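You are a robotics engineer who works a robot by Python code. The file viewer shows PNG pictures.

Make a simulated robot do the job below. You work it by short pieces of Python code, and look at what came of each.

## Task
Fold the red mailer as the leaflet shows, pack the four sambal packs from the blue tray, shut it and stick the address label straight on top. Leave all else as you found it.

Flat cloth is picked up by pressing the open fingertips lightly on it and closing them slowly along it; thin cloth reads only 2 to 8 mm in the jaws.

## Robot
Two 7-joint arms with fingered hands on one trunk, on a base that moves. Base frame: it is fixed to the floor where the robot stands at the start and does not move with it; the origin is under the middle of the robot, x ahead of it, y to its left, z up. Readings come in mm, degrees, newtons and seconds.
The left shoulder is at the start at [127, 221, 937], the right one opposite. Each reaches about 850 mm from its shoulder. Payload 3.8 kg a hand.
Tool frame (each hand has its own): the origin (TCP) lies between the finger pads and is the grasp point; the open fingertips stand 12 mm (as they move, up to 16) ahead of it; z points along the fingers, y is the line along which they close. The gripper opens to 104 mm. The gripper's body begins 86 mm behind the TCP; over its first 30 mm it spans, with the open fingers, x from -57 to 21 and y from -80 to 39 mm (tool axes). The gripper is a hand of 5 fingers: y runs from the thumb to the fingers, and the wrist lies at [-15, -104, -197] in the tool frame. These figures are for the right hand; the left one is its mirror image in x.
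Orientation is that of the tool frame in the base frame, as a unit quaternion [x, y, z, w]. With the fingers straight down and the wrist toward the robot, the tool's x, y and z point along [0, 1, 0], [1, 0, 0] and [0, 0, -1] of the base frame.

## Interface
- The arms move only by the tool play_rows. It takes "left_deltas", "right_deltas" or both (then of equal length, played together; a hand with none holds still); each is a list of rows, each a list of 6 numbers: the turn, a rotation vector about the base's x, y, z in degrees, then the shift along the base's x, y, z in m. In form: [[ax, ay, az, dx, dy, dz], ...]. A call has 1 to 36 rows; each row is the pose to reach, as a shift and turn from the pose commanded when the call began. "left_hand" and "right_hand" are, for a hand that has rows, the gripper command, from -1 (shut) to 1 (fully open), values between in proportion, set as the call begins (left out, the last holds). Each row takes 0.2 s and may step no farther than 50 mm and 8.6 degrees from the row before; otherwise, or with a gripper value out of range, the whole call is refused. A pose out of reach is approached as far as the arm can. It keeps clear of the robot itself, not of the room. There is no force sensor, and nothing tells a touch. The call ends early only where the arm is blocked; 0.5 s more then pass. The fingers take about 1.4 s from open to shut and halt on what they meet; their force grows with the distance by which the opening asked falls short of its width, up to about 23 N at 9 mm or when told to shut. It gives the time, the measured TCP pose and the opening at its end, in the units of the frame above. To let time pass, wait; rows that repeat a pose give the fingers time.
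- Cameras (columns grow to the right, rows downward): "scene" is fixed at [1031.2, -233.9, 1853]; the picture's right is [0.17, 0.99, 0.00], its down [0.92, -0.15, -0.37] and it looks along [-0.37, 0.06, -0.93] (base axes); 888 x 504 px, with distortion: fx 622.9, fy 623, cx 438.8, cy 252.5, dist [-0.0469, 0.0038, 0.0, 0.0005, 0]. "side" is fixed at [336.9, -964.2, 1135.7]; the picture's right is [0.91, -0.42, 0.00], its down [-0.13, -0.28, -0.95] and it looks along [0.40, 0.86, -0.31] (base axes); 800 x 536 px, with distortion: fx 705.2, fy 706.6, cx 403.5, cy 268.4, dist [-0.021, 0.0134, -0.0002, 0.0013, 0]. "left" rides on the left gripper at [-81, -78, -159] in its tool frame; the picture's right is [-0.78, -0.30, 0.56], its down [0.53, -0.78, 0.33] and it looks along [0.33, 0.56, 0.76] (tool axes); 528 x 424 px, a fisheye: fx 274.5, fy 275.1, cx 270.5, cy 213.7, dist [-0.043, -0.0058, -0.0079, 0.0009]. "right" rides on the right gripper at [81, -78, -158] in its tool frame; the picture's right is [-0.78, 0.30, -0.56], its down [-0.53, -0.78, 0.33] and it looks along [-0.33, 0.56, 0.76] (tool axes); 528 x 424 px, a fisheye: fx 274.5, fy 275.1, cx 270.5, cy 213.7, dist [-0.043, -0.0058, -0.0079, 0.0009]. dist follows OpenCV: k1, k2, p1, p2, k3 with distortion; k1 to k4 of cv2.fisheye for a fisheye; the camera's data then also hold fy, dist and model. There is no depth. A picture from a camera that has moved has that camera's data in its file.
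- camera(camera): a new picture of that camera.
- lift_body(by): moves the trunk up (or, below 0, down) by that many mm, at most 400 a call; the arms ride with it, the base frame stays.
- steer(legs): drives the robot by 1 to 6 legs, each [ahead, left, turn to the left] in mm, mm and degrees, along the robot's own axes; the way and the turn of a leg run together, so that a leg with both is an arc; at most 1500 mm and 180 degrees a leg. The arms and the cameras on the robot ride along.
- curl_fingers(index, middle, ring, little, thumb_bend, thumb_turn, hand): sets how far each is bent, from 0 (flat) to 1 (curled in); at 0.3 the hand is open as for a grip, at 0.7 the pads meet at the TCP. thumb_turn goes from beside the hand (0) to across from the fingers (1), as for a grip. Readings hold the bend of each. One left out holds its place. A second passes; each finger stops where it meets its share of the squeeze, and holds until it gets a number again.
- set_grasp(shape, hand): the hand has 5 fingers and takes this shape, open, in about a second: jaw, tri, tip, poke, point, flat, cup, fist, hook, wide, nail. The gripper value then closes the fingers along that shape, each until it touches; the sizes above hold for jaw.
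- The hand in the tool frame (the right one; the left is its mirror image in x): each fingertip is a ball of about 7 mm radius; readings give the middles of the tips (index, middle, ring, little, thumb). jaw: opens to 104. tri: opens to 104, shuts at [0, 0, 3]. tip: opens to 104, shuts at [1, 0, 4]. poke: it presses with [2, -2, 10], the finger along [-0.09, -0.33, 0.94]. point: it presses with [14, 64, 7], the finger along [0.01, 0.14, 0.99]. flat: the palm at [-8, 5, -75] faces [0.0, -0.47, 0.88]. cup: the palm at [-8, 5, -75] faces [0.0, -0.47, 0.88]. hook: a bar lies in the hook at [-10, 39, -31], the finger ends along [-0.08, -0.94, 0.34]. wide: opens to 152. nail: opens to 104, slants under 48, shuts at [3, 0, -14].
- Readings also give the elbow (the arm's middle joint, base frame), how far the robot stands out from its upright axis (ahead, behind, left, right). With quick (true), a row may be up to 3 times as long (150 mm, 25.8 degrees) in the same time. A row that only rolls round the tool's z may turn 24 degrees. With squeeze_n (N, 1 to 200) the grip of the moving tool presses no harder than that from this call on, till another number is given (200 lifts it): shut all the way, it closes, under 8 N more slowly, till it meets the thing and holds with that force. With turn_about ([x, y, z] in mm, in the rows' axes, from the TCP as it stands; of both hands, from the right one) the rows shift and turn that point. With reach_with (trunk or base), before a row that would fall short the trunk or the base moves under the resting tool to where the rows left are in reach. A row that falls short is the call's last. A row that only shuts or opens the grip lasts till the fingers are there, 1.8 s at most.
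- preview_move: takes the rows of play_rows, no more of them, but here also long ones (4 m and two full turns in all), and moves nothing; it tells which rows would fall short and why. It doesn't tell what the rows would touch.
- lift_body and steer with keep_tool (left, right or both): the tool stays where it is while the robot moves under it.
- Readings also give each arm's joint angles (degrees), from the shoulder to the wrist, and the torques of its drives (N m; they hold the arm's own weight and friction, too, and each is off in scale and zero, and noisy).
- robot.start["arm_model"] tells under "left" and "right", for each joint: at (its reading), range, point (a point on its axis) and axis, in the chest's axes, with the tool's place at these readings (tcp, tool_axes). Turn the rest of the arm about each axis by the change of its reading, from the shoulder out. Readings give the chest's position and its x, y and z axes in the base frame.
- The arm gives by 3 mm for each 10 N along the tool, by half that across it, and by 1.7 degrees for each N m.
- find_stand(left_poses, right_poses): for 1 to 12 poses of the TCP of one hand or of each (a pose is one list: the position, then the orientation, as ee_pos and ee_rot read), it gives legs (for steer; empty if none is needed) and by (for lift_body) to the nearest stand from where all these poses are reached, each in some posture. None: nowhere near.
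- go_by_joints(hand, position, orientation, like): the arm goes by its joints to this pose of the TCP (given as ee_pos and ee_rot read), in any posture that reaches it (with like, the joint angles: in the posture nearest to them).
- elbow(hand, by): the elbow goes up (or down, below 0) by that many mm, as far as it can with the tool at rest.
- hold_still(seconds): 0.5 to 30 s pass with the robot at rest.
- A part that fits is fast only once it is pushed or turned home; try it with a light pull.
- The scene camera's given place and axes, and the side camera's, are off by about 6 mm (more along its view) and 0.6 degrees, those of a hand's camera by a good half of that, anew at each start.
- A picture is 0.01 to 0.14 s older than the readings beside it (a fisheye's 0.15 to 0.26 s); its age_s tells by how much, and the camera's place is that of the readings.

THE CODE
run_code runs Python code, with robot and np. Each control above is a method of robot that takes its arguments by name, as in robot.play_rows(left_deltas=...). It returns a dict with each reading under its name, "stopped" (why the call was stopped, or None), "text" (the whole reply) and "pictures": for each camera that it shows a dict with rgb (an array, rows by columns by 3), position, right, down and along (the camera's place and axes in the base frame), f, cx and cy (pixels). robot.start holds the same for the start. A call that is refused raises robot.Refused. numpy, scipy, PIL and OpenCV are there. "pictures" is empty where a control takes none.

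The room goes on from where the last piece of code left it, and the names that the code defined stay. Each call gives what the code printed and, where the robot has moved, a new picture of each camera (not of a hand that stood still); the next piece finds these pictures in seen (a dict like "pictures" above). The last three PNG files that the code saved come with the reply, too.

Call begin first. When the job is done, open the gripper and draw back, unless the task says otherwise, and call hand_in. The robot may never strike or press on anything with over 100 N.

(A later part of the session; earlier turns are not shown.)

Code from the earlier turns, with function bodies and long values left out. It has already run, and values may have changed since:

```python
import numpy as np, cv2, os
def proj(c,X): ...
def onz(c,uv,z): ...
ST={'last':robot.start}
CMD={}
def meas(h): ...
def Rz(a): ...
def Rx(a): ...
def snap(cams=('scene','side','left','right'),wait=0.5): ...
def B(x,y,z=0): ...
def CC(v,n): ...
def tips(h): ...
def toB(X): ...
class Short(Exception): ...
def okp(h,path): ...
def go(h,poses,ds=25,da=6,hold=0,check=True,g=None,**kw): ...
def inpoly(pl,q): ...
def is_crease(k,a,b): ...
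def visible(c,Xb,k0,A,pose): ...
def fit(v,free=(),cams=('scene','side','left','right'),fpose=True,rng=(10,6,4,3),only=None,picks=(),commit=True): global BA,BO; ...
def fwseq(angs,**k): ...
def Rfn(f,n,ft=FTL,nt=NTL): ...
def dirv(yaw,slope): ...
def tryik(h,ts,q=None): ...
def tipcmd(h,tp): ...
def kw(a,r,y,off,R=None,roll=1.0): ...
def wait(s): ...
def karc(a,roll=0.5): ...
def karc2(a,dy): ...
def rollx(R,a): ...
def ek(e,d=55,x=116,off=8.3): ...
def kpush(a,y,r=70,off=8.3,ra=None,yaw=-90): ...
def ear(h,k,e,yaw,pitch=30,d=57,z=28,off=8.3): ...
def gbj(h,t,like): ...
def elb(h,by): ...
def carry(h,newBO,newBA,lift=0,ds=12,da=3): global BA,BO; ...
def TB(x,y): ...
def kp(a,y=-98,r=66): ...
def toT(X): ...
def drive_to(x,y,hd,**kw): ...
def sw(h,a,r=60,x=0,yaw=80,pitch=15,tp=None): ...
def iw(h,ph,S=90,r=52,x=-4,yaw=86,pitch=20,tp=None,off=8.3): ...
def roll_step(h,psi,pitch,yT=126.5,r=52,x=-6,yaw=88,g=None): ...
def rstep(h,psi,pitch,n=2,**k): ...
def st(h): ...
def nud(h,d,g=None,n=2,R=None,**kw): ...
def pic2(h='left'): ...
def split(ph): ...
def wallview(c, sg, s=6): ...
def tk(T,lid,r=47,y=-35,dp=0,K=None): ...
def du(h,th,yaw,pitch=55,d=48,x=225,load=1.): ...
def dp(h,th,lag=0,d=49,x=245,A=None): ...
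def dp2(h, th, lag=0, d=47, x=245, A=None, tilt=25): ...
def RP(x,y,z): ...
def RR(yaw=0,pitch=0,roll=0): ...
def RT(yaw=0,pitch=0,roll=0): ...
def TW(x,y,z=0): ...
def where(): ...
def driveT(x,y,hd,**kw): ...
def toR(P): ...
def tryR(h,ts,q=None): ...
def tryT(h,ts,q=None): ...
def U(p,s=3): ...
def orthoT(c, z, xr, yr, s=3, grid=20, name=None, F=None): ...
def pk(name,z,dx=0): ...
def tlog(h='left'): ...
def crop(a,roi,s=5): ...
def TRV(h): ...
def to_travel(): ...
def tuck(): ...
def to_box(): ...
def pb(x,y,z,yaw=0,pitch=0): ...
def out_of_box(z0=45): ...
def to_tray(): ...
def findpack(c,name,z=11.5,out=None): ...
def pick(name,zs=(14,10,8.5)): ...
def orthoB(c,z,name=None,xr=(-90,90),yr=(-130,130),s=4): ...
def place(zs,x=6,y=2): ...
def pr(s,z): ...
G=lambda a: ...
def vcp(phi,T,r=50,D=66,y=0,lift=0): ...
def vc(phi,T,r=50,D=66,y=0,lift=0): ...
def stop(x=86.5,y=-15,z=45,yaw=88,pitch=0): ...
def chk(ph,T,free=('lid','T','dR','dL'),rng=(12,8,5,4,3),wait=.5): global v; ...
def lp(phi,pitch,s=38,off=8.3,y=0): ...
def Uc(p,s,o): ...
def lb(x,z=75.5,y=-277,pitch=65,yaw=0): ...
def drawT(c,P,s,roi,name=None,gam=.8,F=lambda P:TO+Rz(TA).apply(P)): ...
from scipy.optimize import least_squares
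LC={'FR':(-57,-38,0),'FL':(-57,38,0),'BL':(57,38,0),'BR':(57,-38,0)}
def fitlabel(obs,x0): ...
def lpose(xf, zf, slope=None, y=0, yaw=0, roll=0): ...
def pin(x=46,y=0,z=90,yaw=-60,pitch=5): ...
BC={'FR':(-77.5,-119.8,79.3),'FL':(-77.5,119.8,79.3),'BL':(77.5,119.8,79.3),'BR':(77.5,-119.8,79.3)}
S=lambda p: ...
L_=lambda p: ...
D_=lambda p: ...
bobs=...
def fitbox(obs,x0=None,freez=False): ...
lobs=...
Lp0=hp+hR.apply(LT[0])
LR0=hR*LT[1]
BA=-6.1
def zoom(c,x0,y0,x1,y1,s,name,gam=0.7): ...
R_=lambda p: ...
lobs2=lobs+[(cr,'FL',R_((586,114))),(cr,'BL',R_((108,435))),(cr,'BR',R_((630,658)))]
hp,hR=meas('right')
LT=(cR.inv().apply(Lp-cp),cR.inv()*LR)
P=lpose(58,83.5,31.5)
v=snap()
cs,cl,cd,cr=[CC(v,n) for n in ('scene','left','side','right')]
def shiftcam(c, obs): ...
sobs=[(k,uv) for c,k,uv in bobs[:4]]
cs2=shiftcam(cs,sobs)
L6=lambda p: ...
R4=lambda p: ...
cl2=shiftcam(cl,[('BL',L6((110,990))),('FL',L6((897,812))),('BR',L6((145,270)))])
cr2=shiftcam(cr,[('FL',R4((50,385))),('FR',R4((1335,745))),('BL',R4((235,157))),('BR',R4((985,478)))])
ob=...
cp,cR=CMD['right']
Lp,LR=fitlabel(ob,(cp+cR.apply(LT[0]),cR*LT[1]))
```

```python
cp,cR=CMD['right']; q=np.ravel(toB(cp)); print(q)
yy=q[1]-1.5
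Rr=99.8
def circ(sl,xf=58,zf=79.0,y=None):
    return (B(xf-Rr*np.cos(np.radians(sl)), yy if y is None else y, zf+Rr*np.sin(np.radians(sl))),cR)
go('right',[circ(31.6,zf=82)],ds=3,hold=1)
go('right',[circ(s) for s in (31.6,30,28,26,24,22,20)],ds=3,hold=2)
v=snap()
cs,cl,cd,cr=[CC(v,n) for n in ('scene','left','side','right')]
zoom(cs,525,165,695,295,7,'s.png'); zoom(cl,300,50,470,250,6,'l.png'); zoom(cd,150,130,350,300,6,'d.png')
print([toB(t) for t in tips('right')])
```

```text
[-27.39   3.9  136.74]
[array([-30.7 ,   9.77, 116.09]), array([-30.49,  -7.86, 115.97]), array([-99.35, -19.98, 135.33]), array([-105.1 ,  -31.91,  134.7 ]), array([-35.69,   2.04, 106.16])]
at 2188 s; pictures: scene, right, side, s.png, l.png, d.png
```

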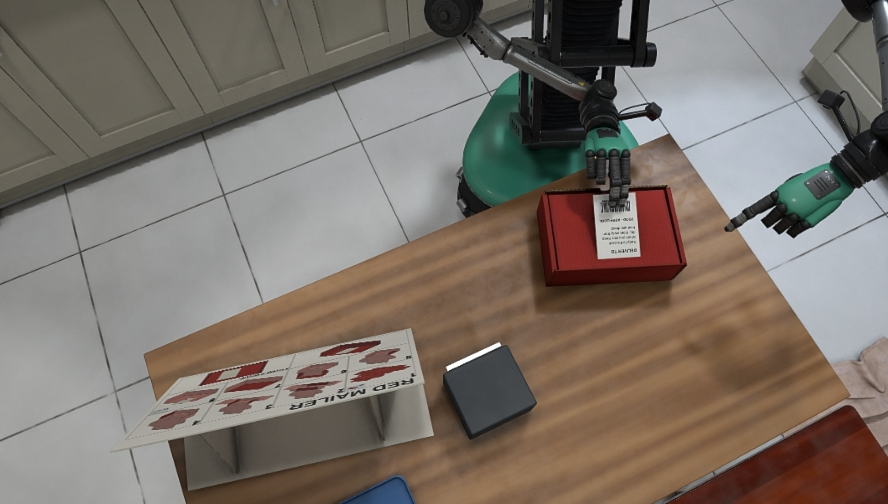

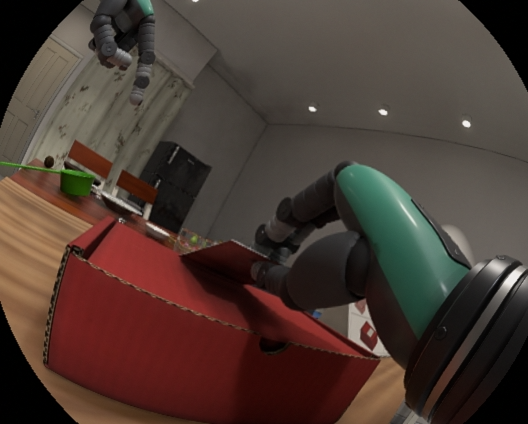

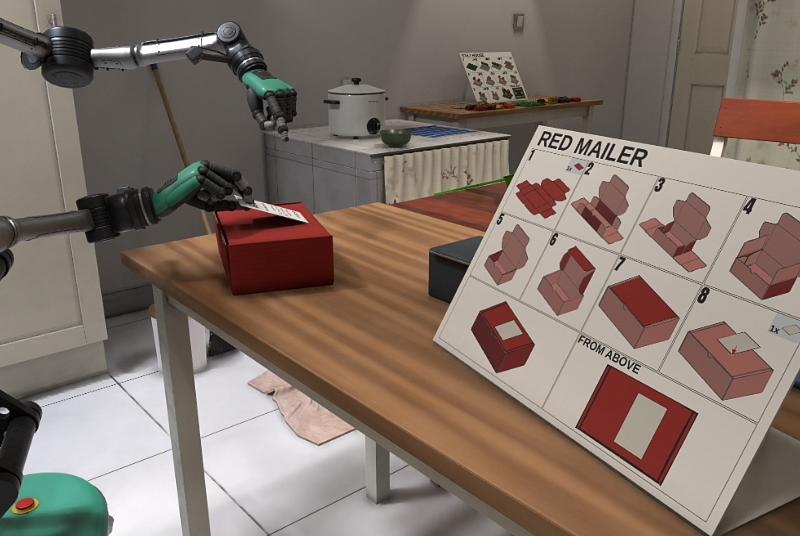

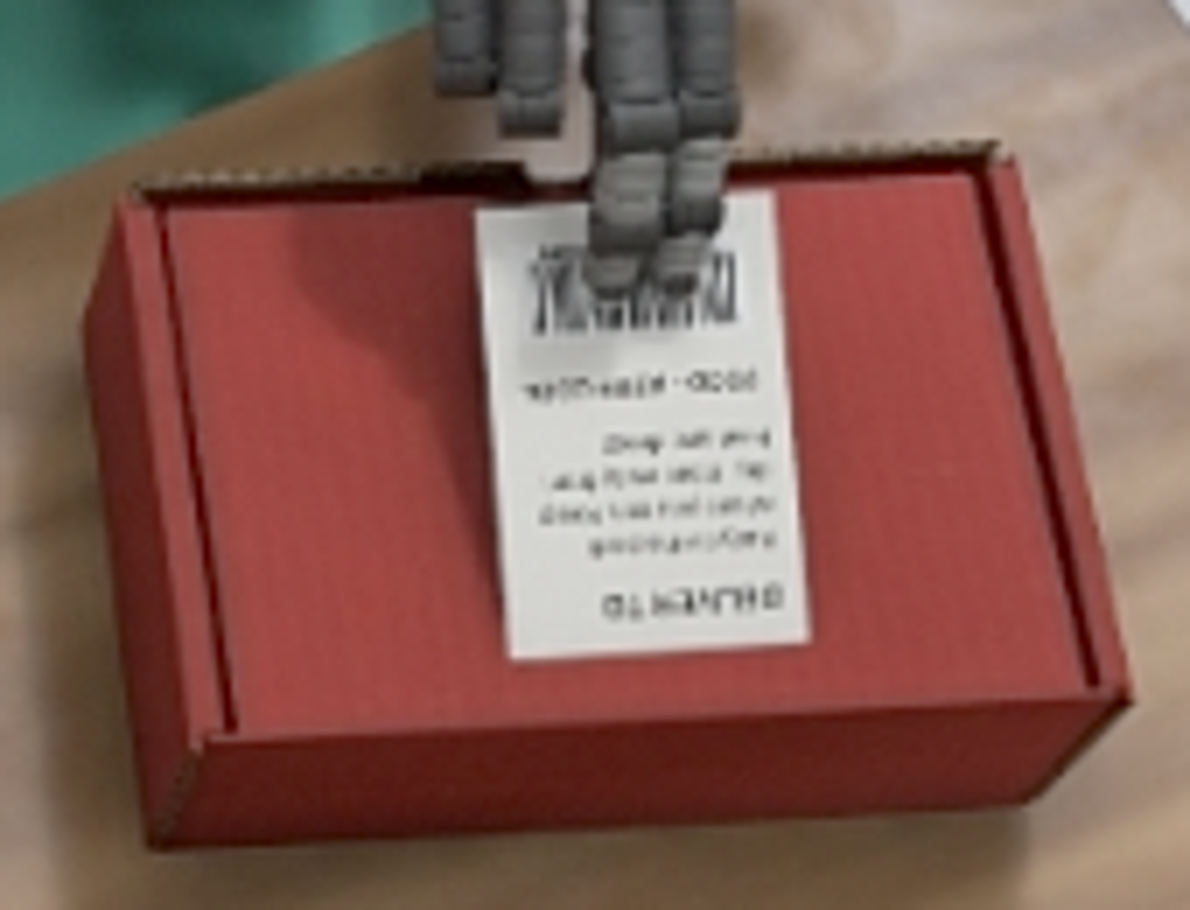

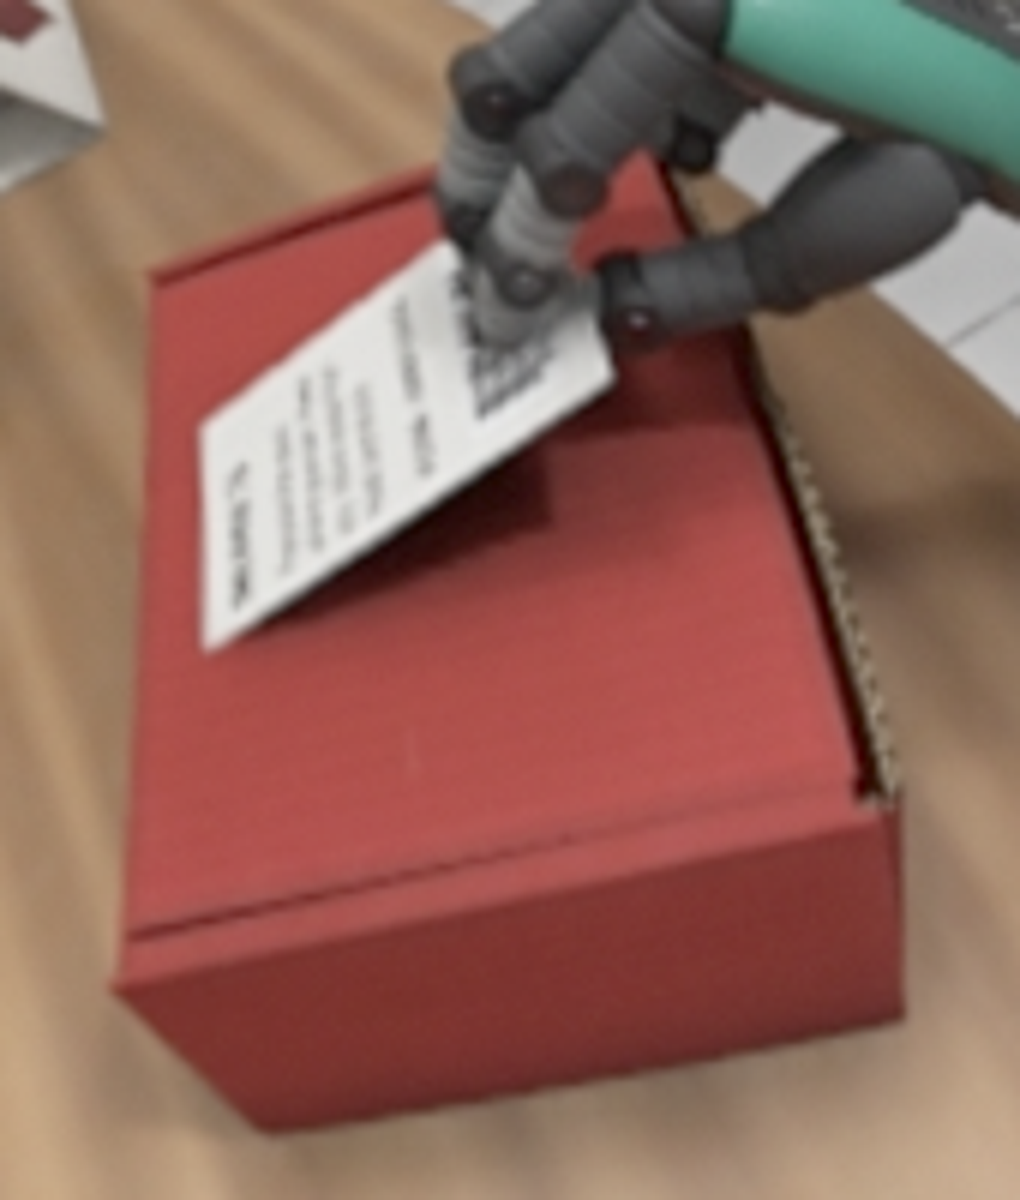

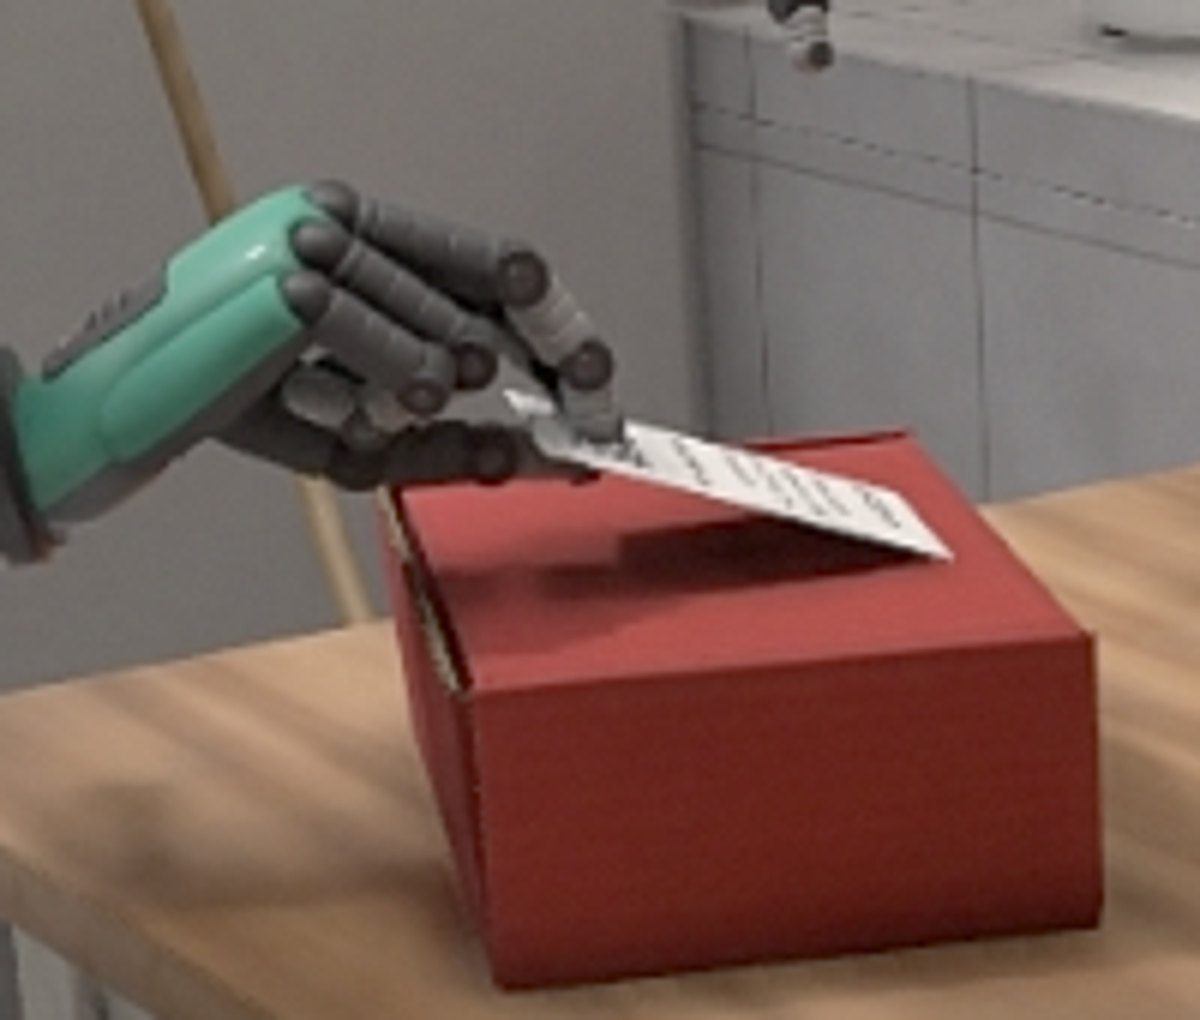

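```python
go('right',[circ(s) for s in (18,16,14,12)],ds=3,hold=2)
v=snap()
cs,cl,cd,cr=[CC(v,n) for n in ('scene','left','side','right')]
zoom(cs,525,165,695,295,7,'s.png'); zoom(cl,300,50,470,250,6,'l.png'); zoom(cd,150,130,350,300,6,'d.png')
print([toB(t) for t in tips('right')])
```

```text
[array([-33.46,  10.09, 102.8 ]), array([-34.98,  -5.96, 102.36]), array([-102.15,  -19.72,  121.84]), array([-107.89,  -31.66,  121.2 ]), array([-39.92,   2.48,  92.69])]
at 2190 s; pictures: scene, right, side, s.png, l.png, d.png
```

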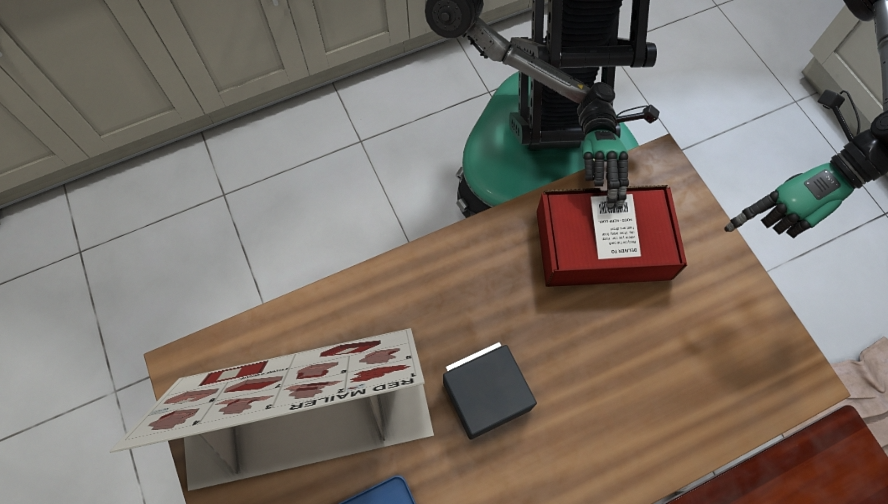

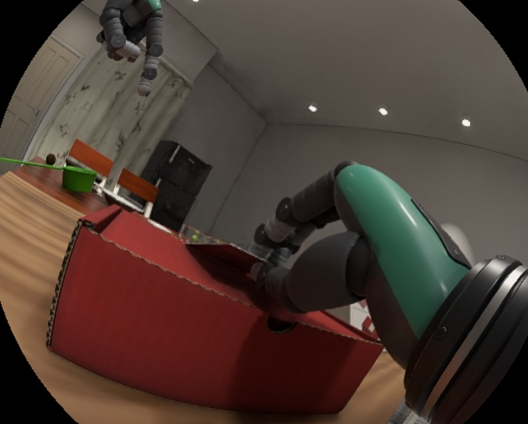

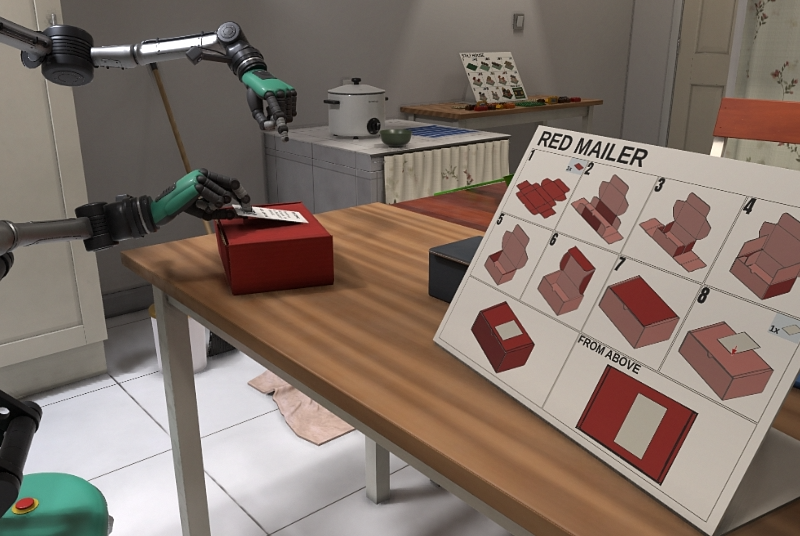

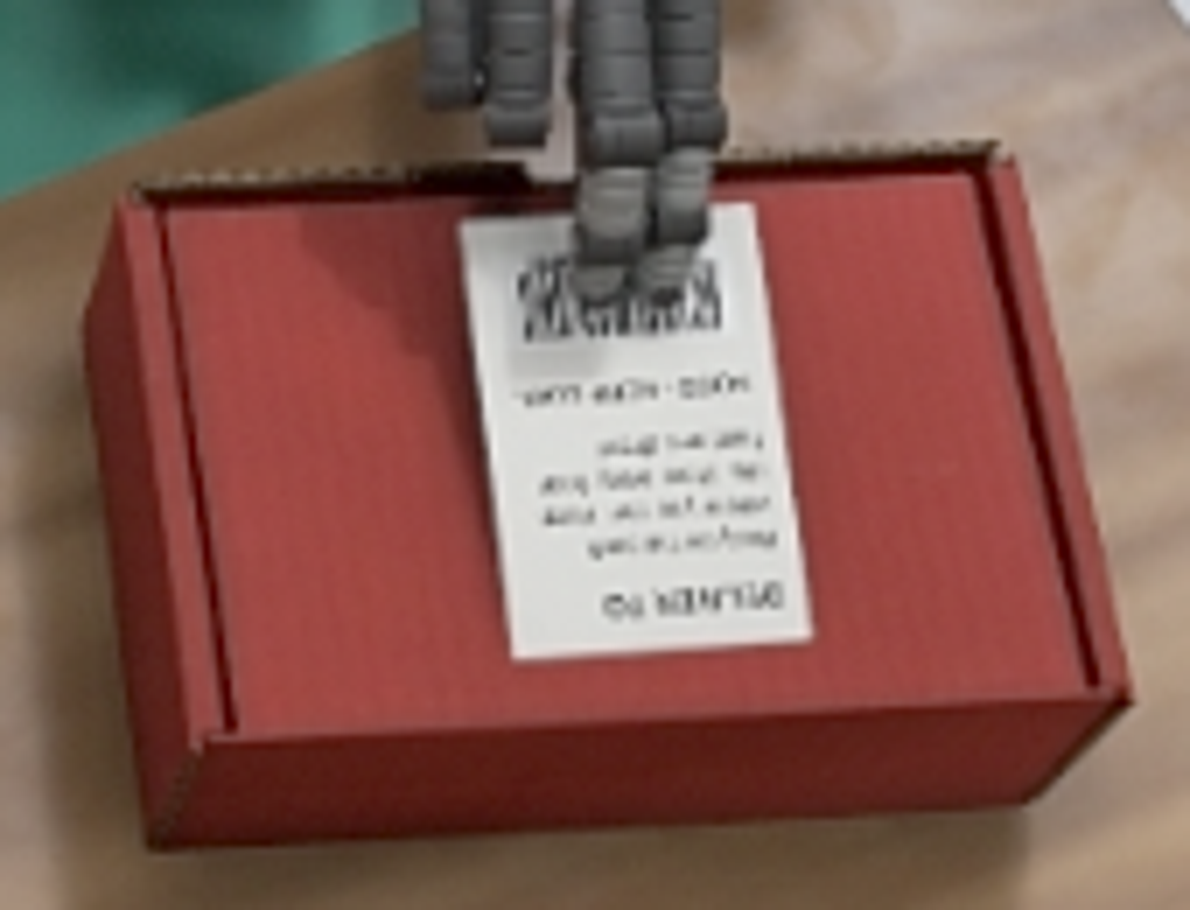

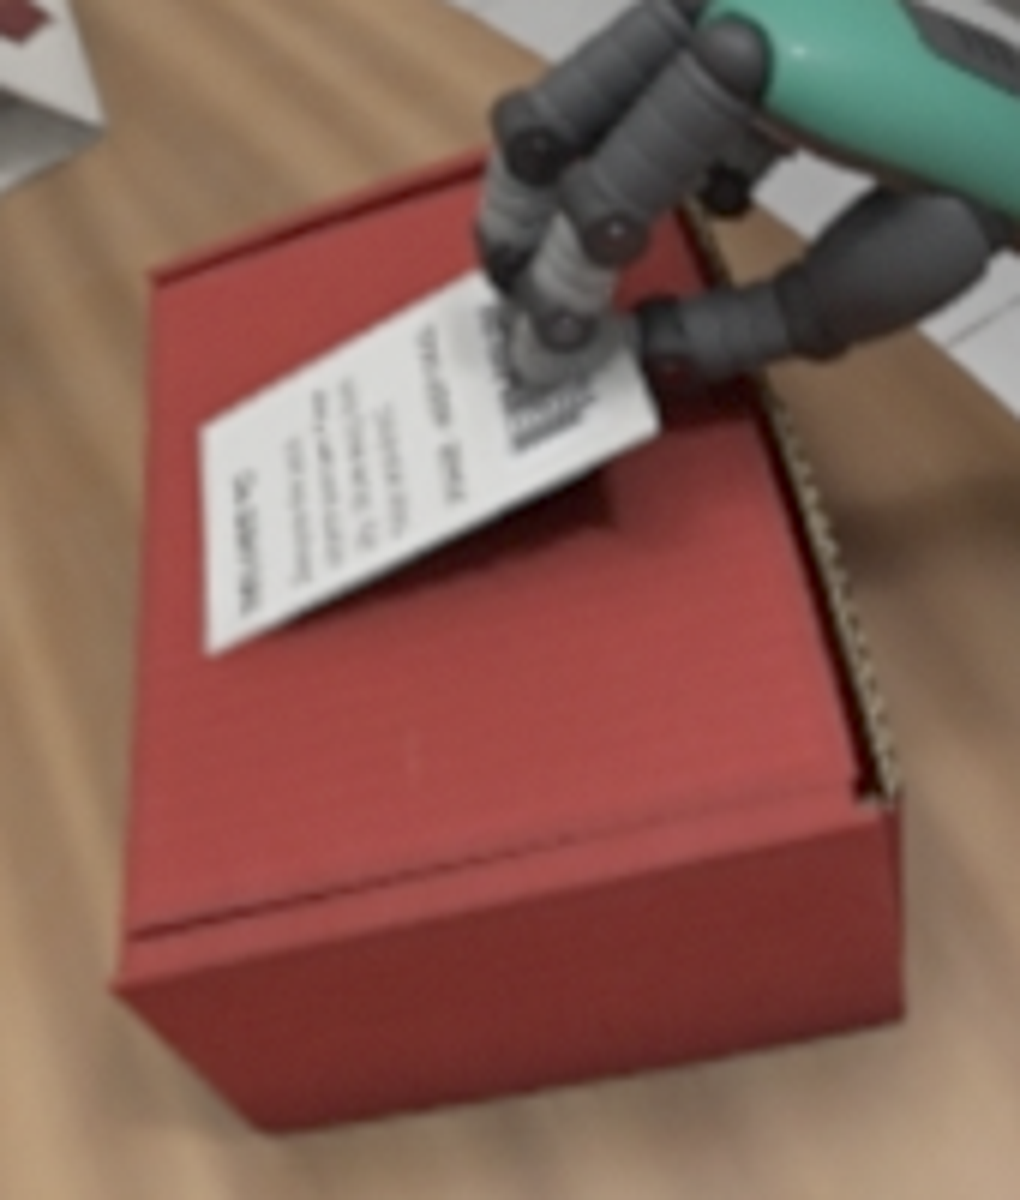

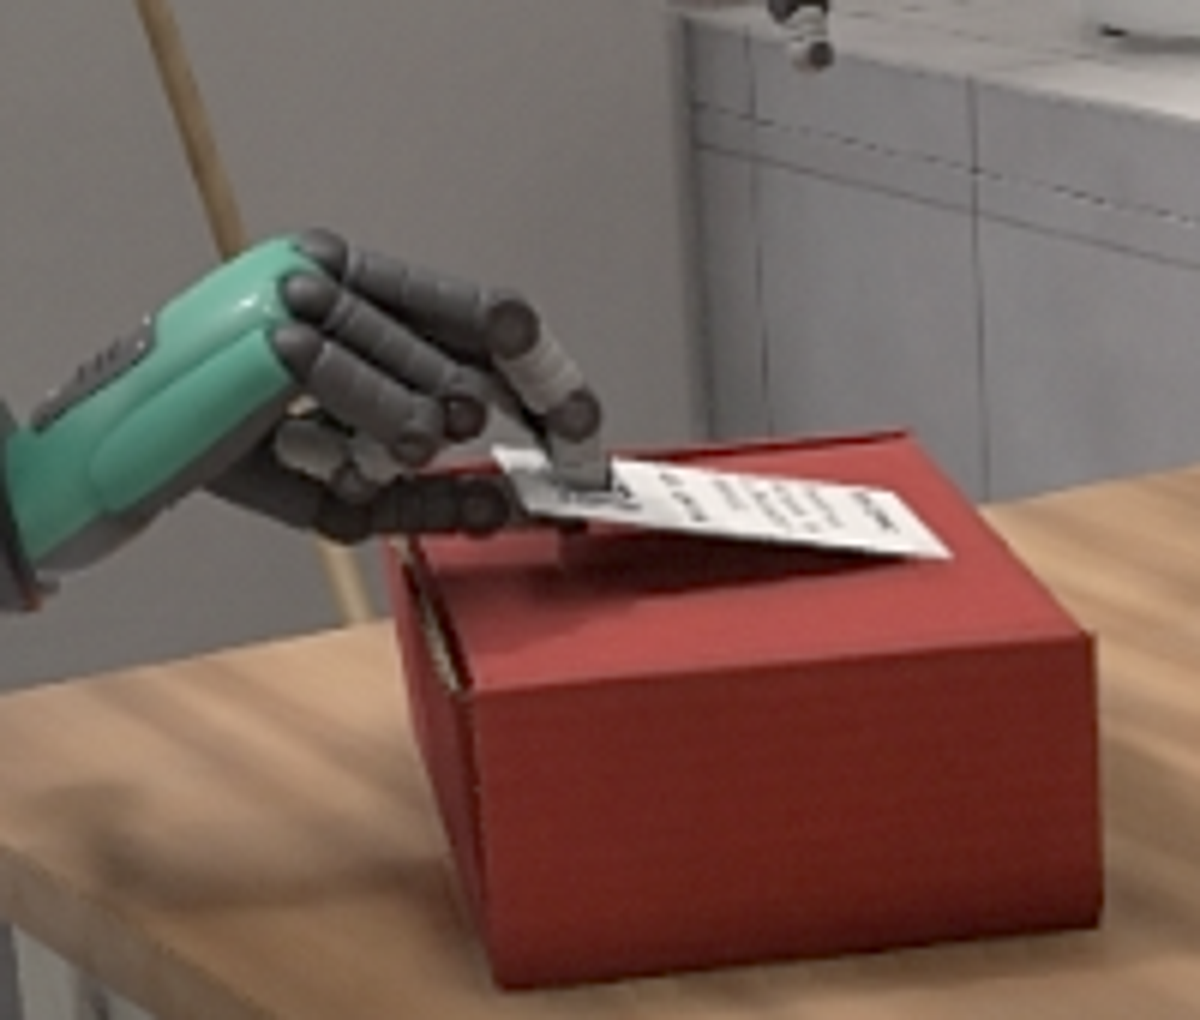

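```python
cs2=shiftcam(cs,sobs)
cl2=shiftcam(cl,[('BL',L6((110,990))),('FL',L6((897,812))),('BR',L6((145,270)))])
D6=lambda p:Uc(p,6,(150,130))
cd2=shiftcam(cd,[(k,uv) for c,k,uv in bobs[7:]])
ob=[(cs2,'FR',S((459,219))),(cs2,'FL',S((753,202))),(cs2,'BL',S((814,638))),(cs2,'BR',S((513,660))),
    (cl2,'BL',L6((208,658))),(cl2,'BR',L6((200,429))),(cl2,'FL',L6((663,433))),
    (cd2,'BR',D6((952,558))),(cd2,'BL',D6((893,492))),(cd2,'FL',D6((491,446))),(cd2,'FR',D6((528,513)))]
Lp,LR=fitlabel(ob,(Lp,LR))
print(toB(Lp),(Rz(-BA)*LR).as_euler('ZYX',degrees=True))
for k in LC: print(k,toB(Lp+LR.apply(LC[k])))
# left path preview
for P in (pin(52,60,170,-65,10),pin(46,0,130,-65,10),pin(46,0,85,-65,10)):
    print(toB(P[0]))
print([toB(t) for t in tips('left')])
print(ST['last']['text'][:1800])
```

```text
cam [-2.81  1.34  0.1 ] [-0.3 -0.7  0.2 -0.2  0.7 -0.  -0.6  0.8]
cam [-0.4  -0.4  -0.32] [ 0.9 -0.  -0.6  0.4 -0.4 -0.4]
cam [ 1.27 -2.66  0.05] [-0.   0.1  0.1 -0.6 -0.1  0.8]
res [ 0.6  0.8  0.4  0.6  0.2  0.5  0.5  0.3  0.5 -0.9  0.7 -0.1  0.5 -0.7 -0.1 -0.3  0.1  0.1  0.4  0.5  0.1 -0.2]
[ 1.78  2.08 91.61] [ 0.92 11.13  0.13]
FR [-53.54 -36.82 102.53]
FL [-54.73  39.17 102.69]
BL [57.11 40.97 80.7 ]
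BR [ 58.3  -35.02  80.53]
[ 38.03 121.66 159.31]
[ 32.03  61.66 119.31]
[32.03 61.66 74.31]
[array([ 60.43, 151.87, 188.34]), array([ 48.84, 233.99, 233.07]), array([ 60.62, 243.76, 236.76]), array([ 71.35, 249.86, 241.35]), array([ 42.83, 184.27, 209.64])]
time_s: 2190.2
left_ee_pos: [683.7, 357.9, 939.9]
left_ee_rot: [0.983, 0.163, 0.014, 0.085]
left_gripper_width: 0.2
left_shape: point
left_bend: [0.29, 1.0, 1.0, 1.0, 0.99, 0.87]
left_fingertips: [[-14.3, 63.7, 0.0], [9.8, -6.8, -57.7], [24.6, -10.0, -62.0], [36.9, -10.2, -66.7], [-16.6, 31.1, -27.3]]
left_joint angles: [62.0, 40.3, -50.3, 71.8, 95.2, -63.6, -49.3]
left_joint torques: [10.89, 2.31, 10.03, 4.57, 0.48, 0.68, -0.01]
left_elbow: [352.7, 623.7, 1088.4]
right_ee_pos: [576.1, 155.2, 862.0]
right_ee_rot: [0.665, 0.521, 0.366, 0.391]
right_gripper_width: 0.0
right_shape: tri
right_bend: [0.71, 0.71, 1.0, 1.0, 0.69, 1.0]
right_fingertips: [[8.9, 4.2, 2.8], [-7.2, 4.9, 2.3], [-25.0, -4.3, -66.1], [-37.4, -6.0, -70.5], [0.0, -6.8, 1.6]]
right_joint angles: [23.0, 23.4, -66.6, 91.7, -80.8, -69.0, 111.7]
right_joint torques: [9.13, -0.18, 3.36, 4.55, -0.71, -0.19, -0.06]
right_elbow: [156.9, -62.4, 943.5]
trunk travel left (down, up): [-279.0, 178.0]
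robot x, y, heading: [62.8, 263.6, -7.2]
stands out: [665.0, 334.0, 469.0, 386.0]
chest position: [56.3, 263.1, 1206.1]
chest axes: [[0.9891, -0.1202, -0.0849], [0.1206, 0.9927, -0.0001], [0.0843, -0.0102, 0.9964]]
at 2190 s; pictures: none, as the robot has not moved
```

```python
cp,cR=CMD['right']; q=np.ravel(toB(cp))
go('right',[(B(q[0],q[1]-1.3,q[2]),Rz(-1.0)*cR)],ds=1,da=0.5,hold=2)
go('left',[pin(52,60,165,-65,10),pin(46,0,135,-65,10),pin(46,0,110,-65,10)],ds=15,hold=2)
v=snap()
cs,cl,cd,cr=[CC(v,n) for n in ('scene','left','side','right')]
zoom(cs,525,165,695,295,7,'s.png'); zoom(cl,200,60,500,330,4,'l.png'); zoom(cd,150,110,350,280,6,'d.png')
print([toB(t) for t in tips('left')])
```

```text
[array([ 44.83,  -1.46, 110.04]), array([ 33.24,  80.67, 154.77]), array([ 45.02,  90.44, 158.46]), array([ 55.76,  96.53, 163.05]), array([ 27.24,  30.95, 131.34])]
at 2195 s; pictures: scene, left, side, s.png, l.png, d.png
```

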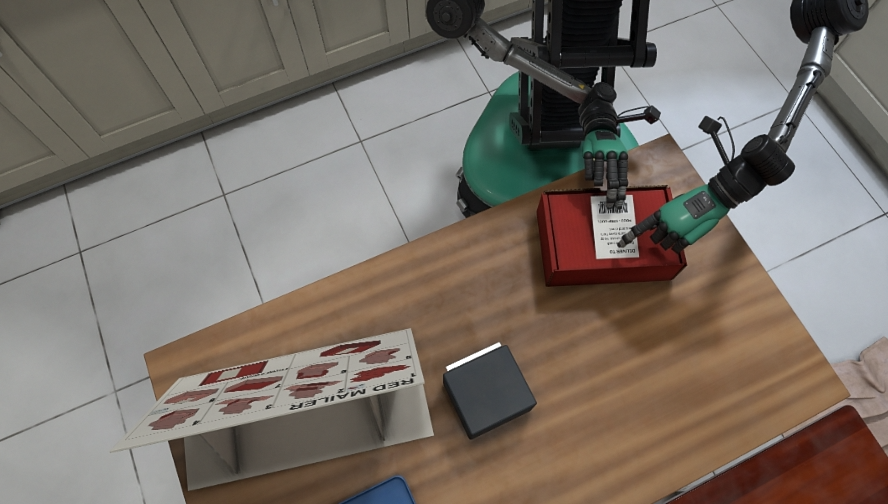

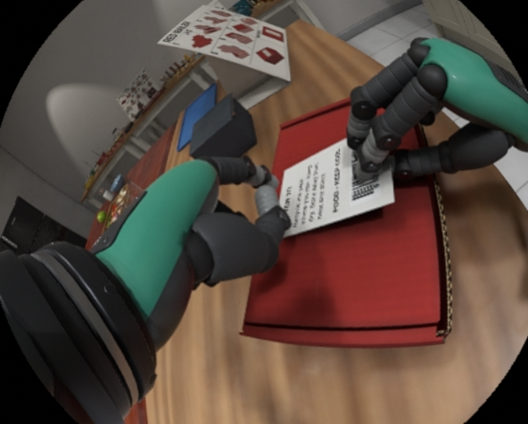

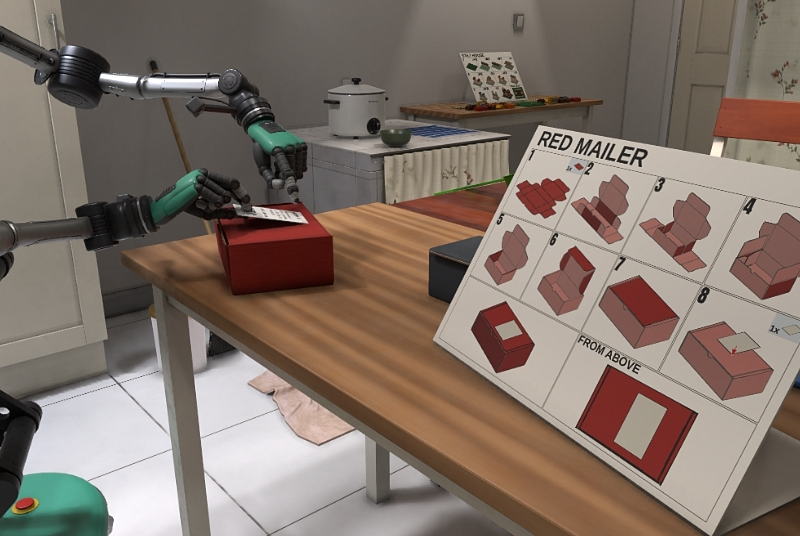

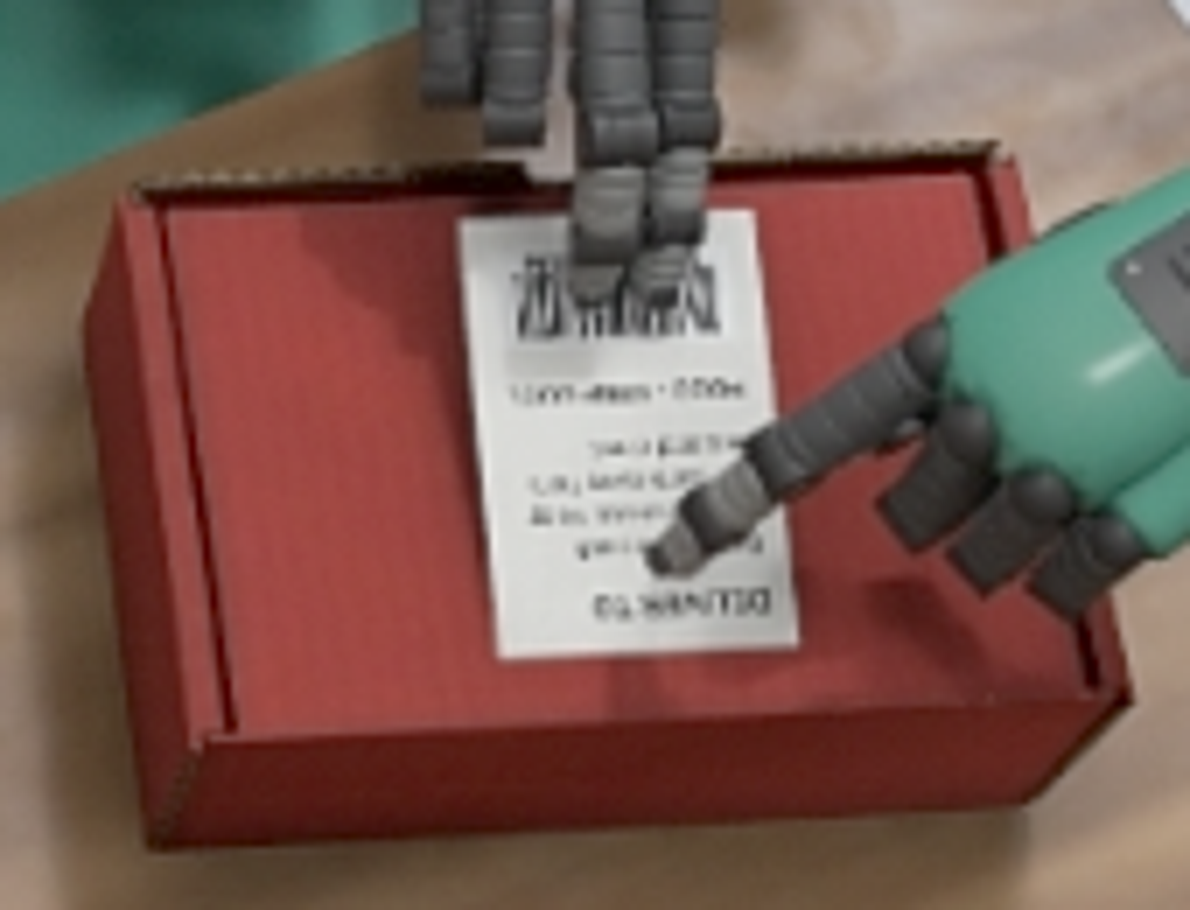

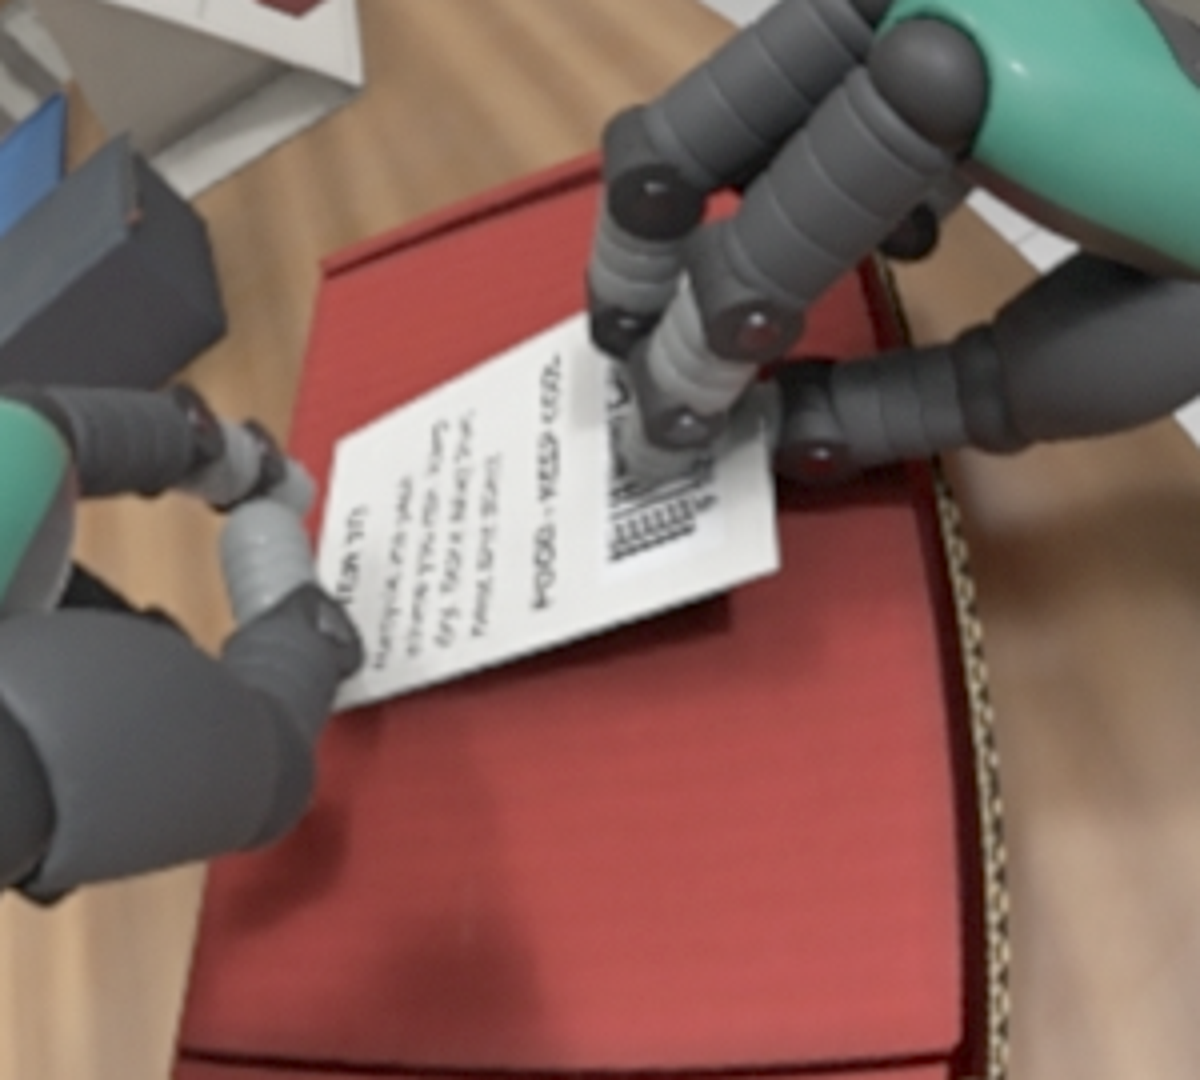

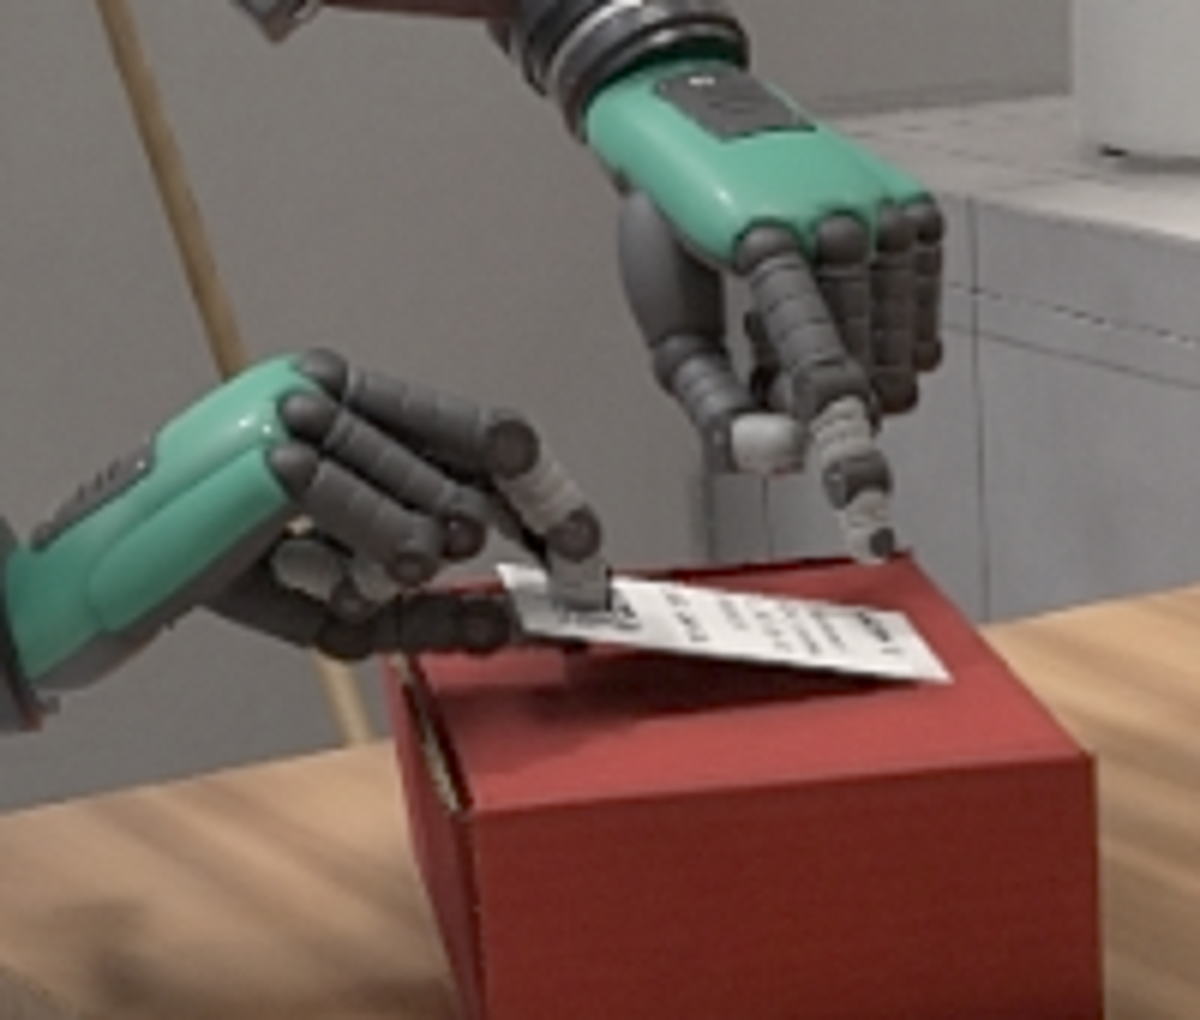

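```python
cs2=shiftcam(cs,sobs); cd2=shiftcam(cd,[(k,uv) for c,k,uv in bobs[7:]])
D6=lambda p:Uc(p,6,(150,110))
ob=[(cs2,'FR',S((458,216))),(cs2,'FL',S((753,208))),(cs2,'BL',S((801,647))),(cs2,'BR',S((498,659))),
    (cd2,'BR',D6((952,682))),(cd2,'BL',D6((902,613))),(cd2,'FL',D6((497,564))),(cd2,'FR',D6((524,633)))]
Lp,LR=fitlabel(ob,(Lp,LR))
print(toB(Lp),(Rz(-BA)*LR).as_euler('ZYX',degrees=True))
for k in LC: print(k,toB(Lp+LR.apply(LC[k])))
for k,p in (('BL',(801,647)),('BR',(498,659))): print(k,toB(onz(cs2,S(p),762.5+80)))
for k,p in (('FL',(753,208)),('FR',(458,216))): print(k,toB(onz(cs2,S(p),762.5+102.5)))
for k,uv in sobs: print(k,toB(onz(cs2,uv,762.5+79.3)))
```

```text
cam [-2.81  1.34  0.1 ] [-0.3 -0.7  0.2 -0.2  0.7 -0.  -0.6  0.8]
cam [ 1.27 -2.66  0.05] [-0.   0.1  0.1 -0.6 -0.1  0.8]
res [ 0.   0.6  0.1  0.  -0.2 -0.2 -0.  -0.1 -0.4 -0.1 -0.2 -0.   0.2  0.   0.1 -0.1]
[ 1.81 -0.78 92.23] [-0.8  11.4   1.01]
FR [-54.73 -37.98 102.83]
FL [-53.4   37.99 104.15]
BL [58.34 36.43 81.62]
BR [ 57.01 -39.55  80.31]
BL [[58.11 37.42 80.  ]]
BR [[ 57.08 -39.36  80.  ]]
FL [[-54.19  38.48 102.5 ]]
FR [[-55.96 -37.66 102.5 ]]
FR [[ -75.87 -119.36   79.3 ]]
FL [[-77.09 119.37  79.3 ]]
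BL [[ 77.52 118.69  79.3 ]]
BR [[  76.22 -118.55   79.3 ]]
at 2195 s; pictures: none, as the robot has not moved
```

```python
cp,cR=CMD['right']
go('right',[(cp,Rz(0.5)*cR)],ds=1,da=0.5,hold=2)
def tl(h='left',i=0): return np.ravel(toB(tips(h)[i]))
for z in (98,94,91,89,87):
    go('left',[pin(47,1,z,-65,10)],ds=6,hold=1); print(z,tl(),ST['last']['left_bend'][0])
v=snap()
cs,cl,cd,cr=[CC(v,n) for n in ('scene','left','side','right')]
zoom(cs,525,165,695,295,7,'s.png'); zoom(cl,200,60,500,330,4,'l.png'); zoom(cd,150,110,350,280,6,'d.png')
```

```text
98 [46.51 -0.27 97.84] 0.29
94 [46.53 -0.47 93.94] 0.29
91 [47.82 -0.23 91.24] 0.29
89 [46.17 -0.81 88.34] 0.29
87 [47.5  -0.14 86.46] 0.29
at 2200 s; pictures: scene, left, side, s.png, l.png, d.png
```

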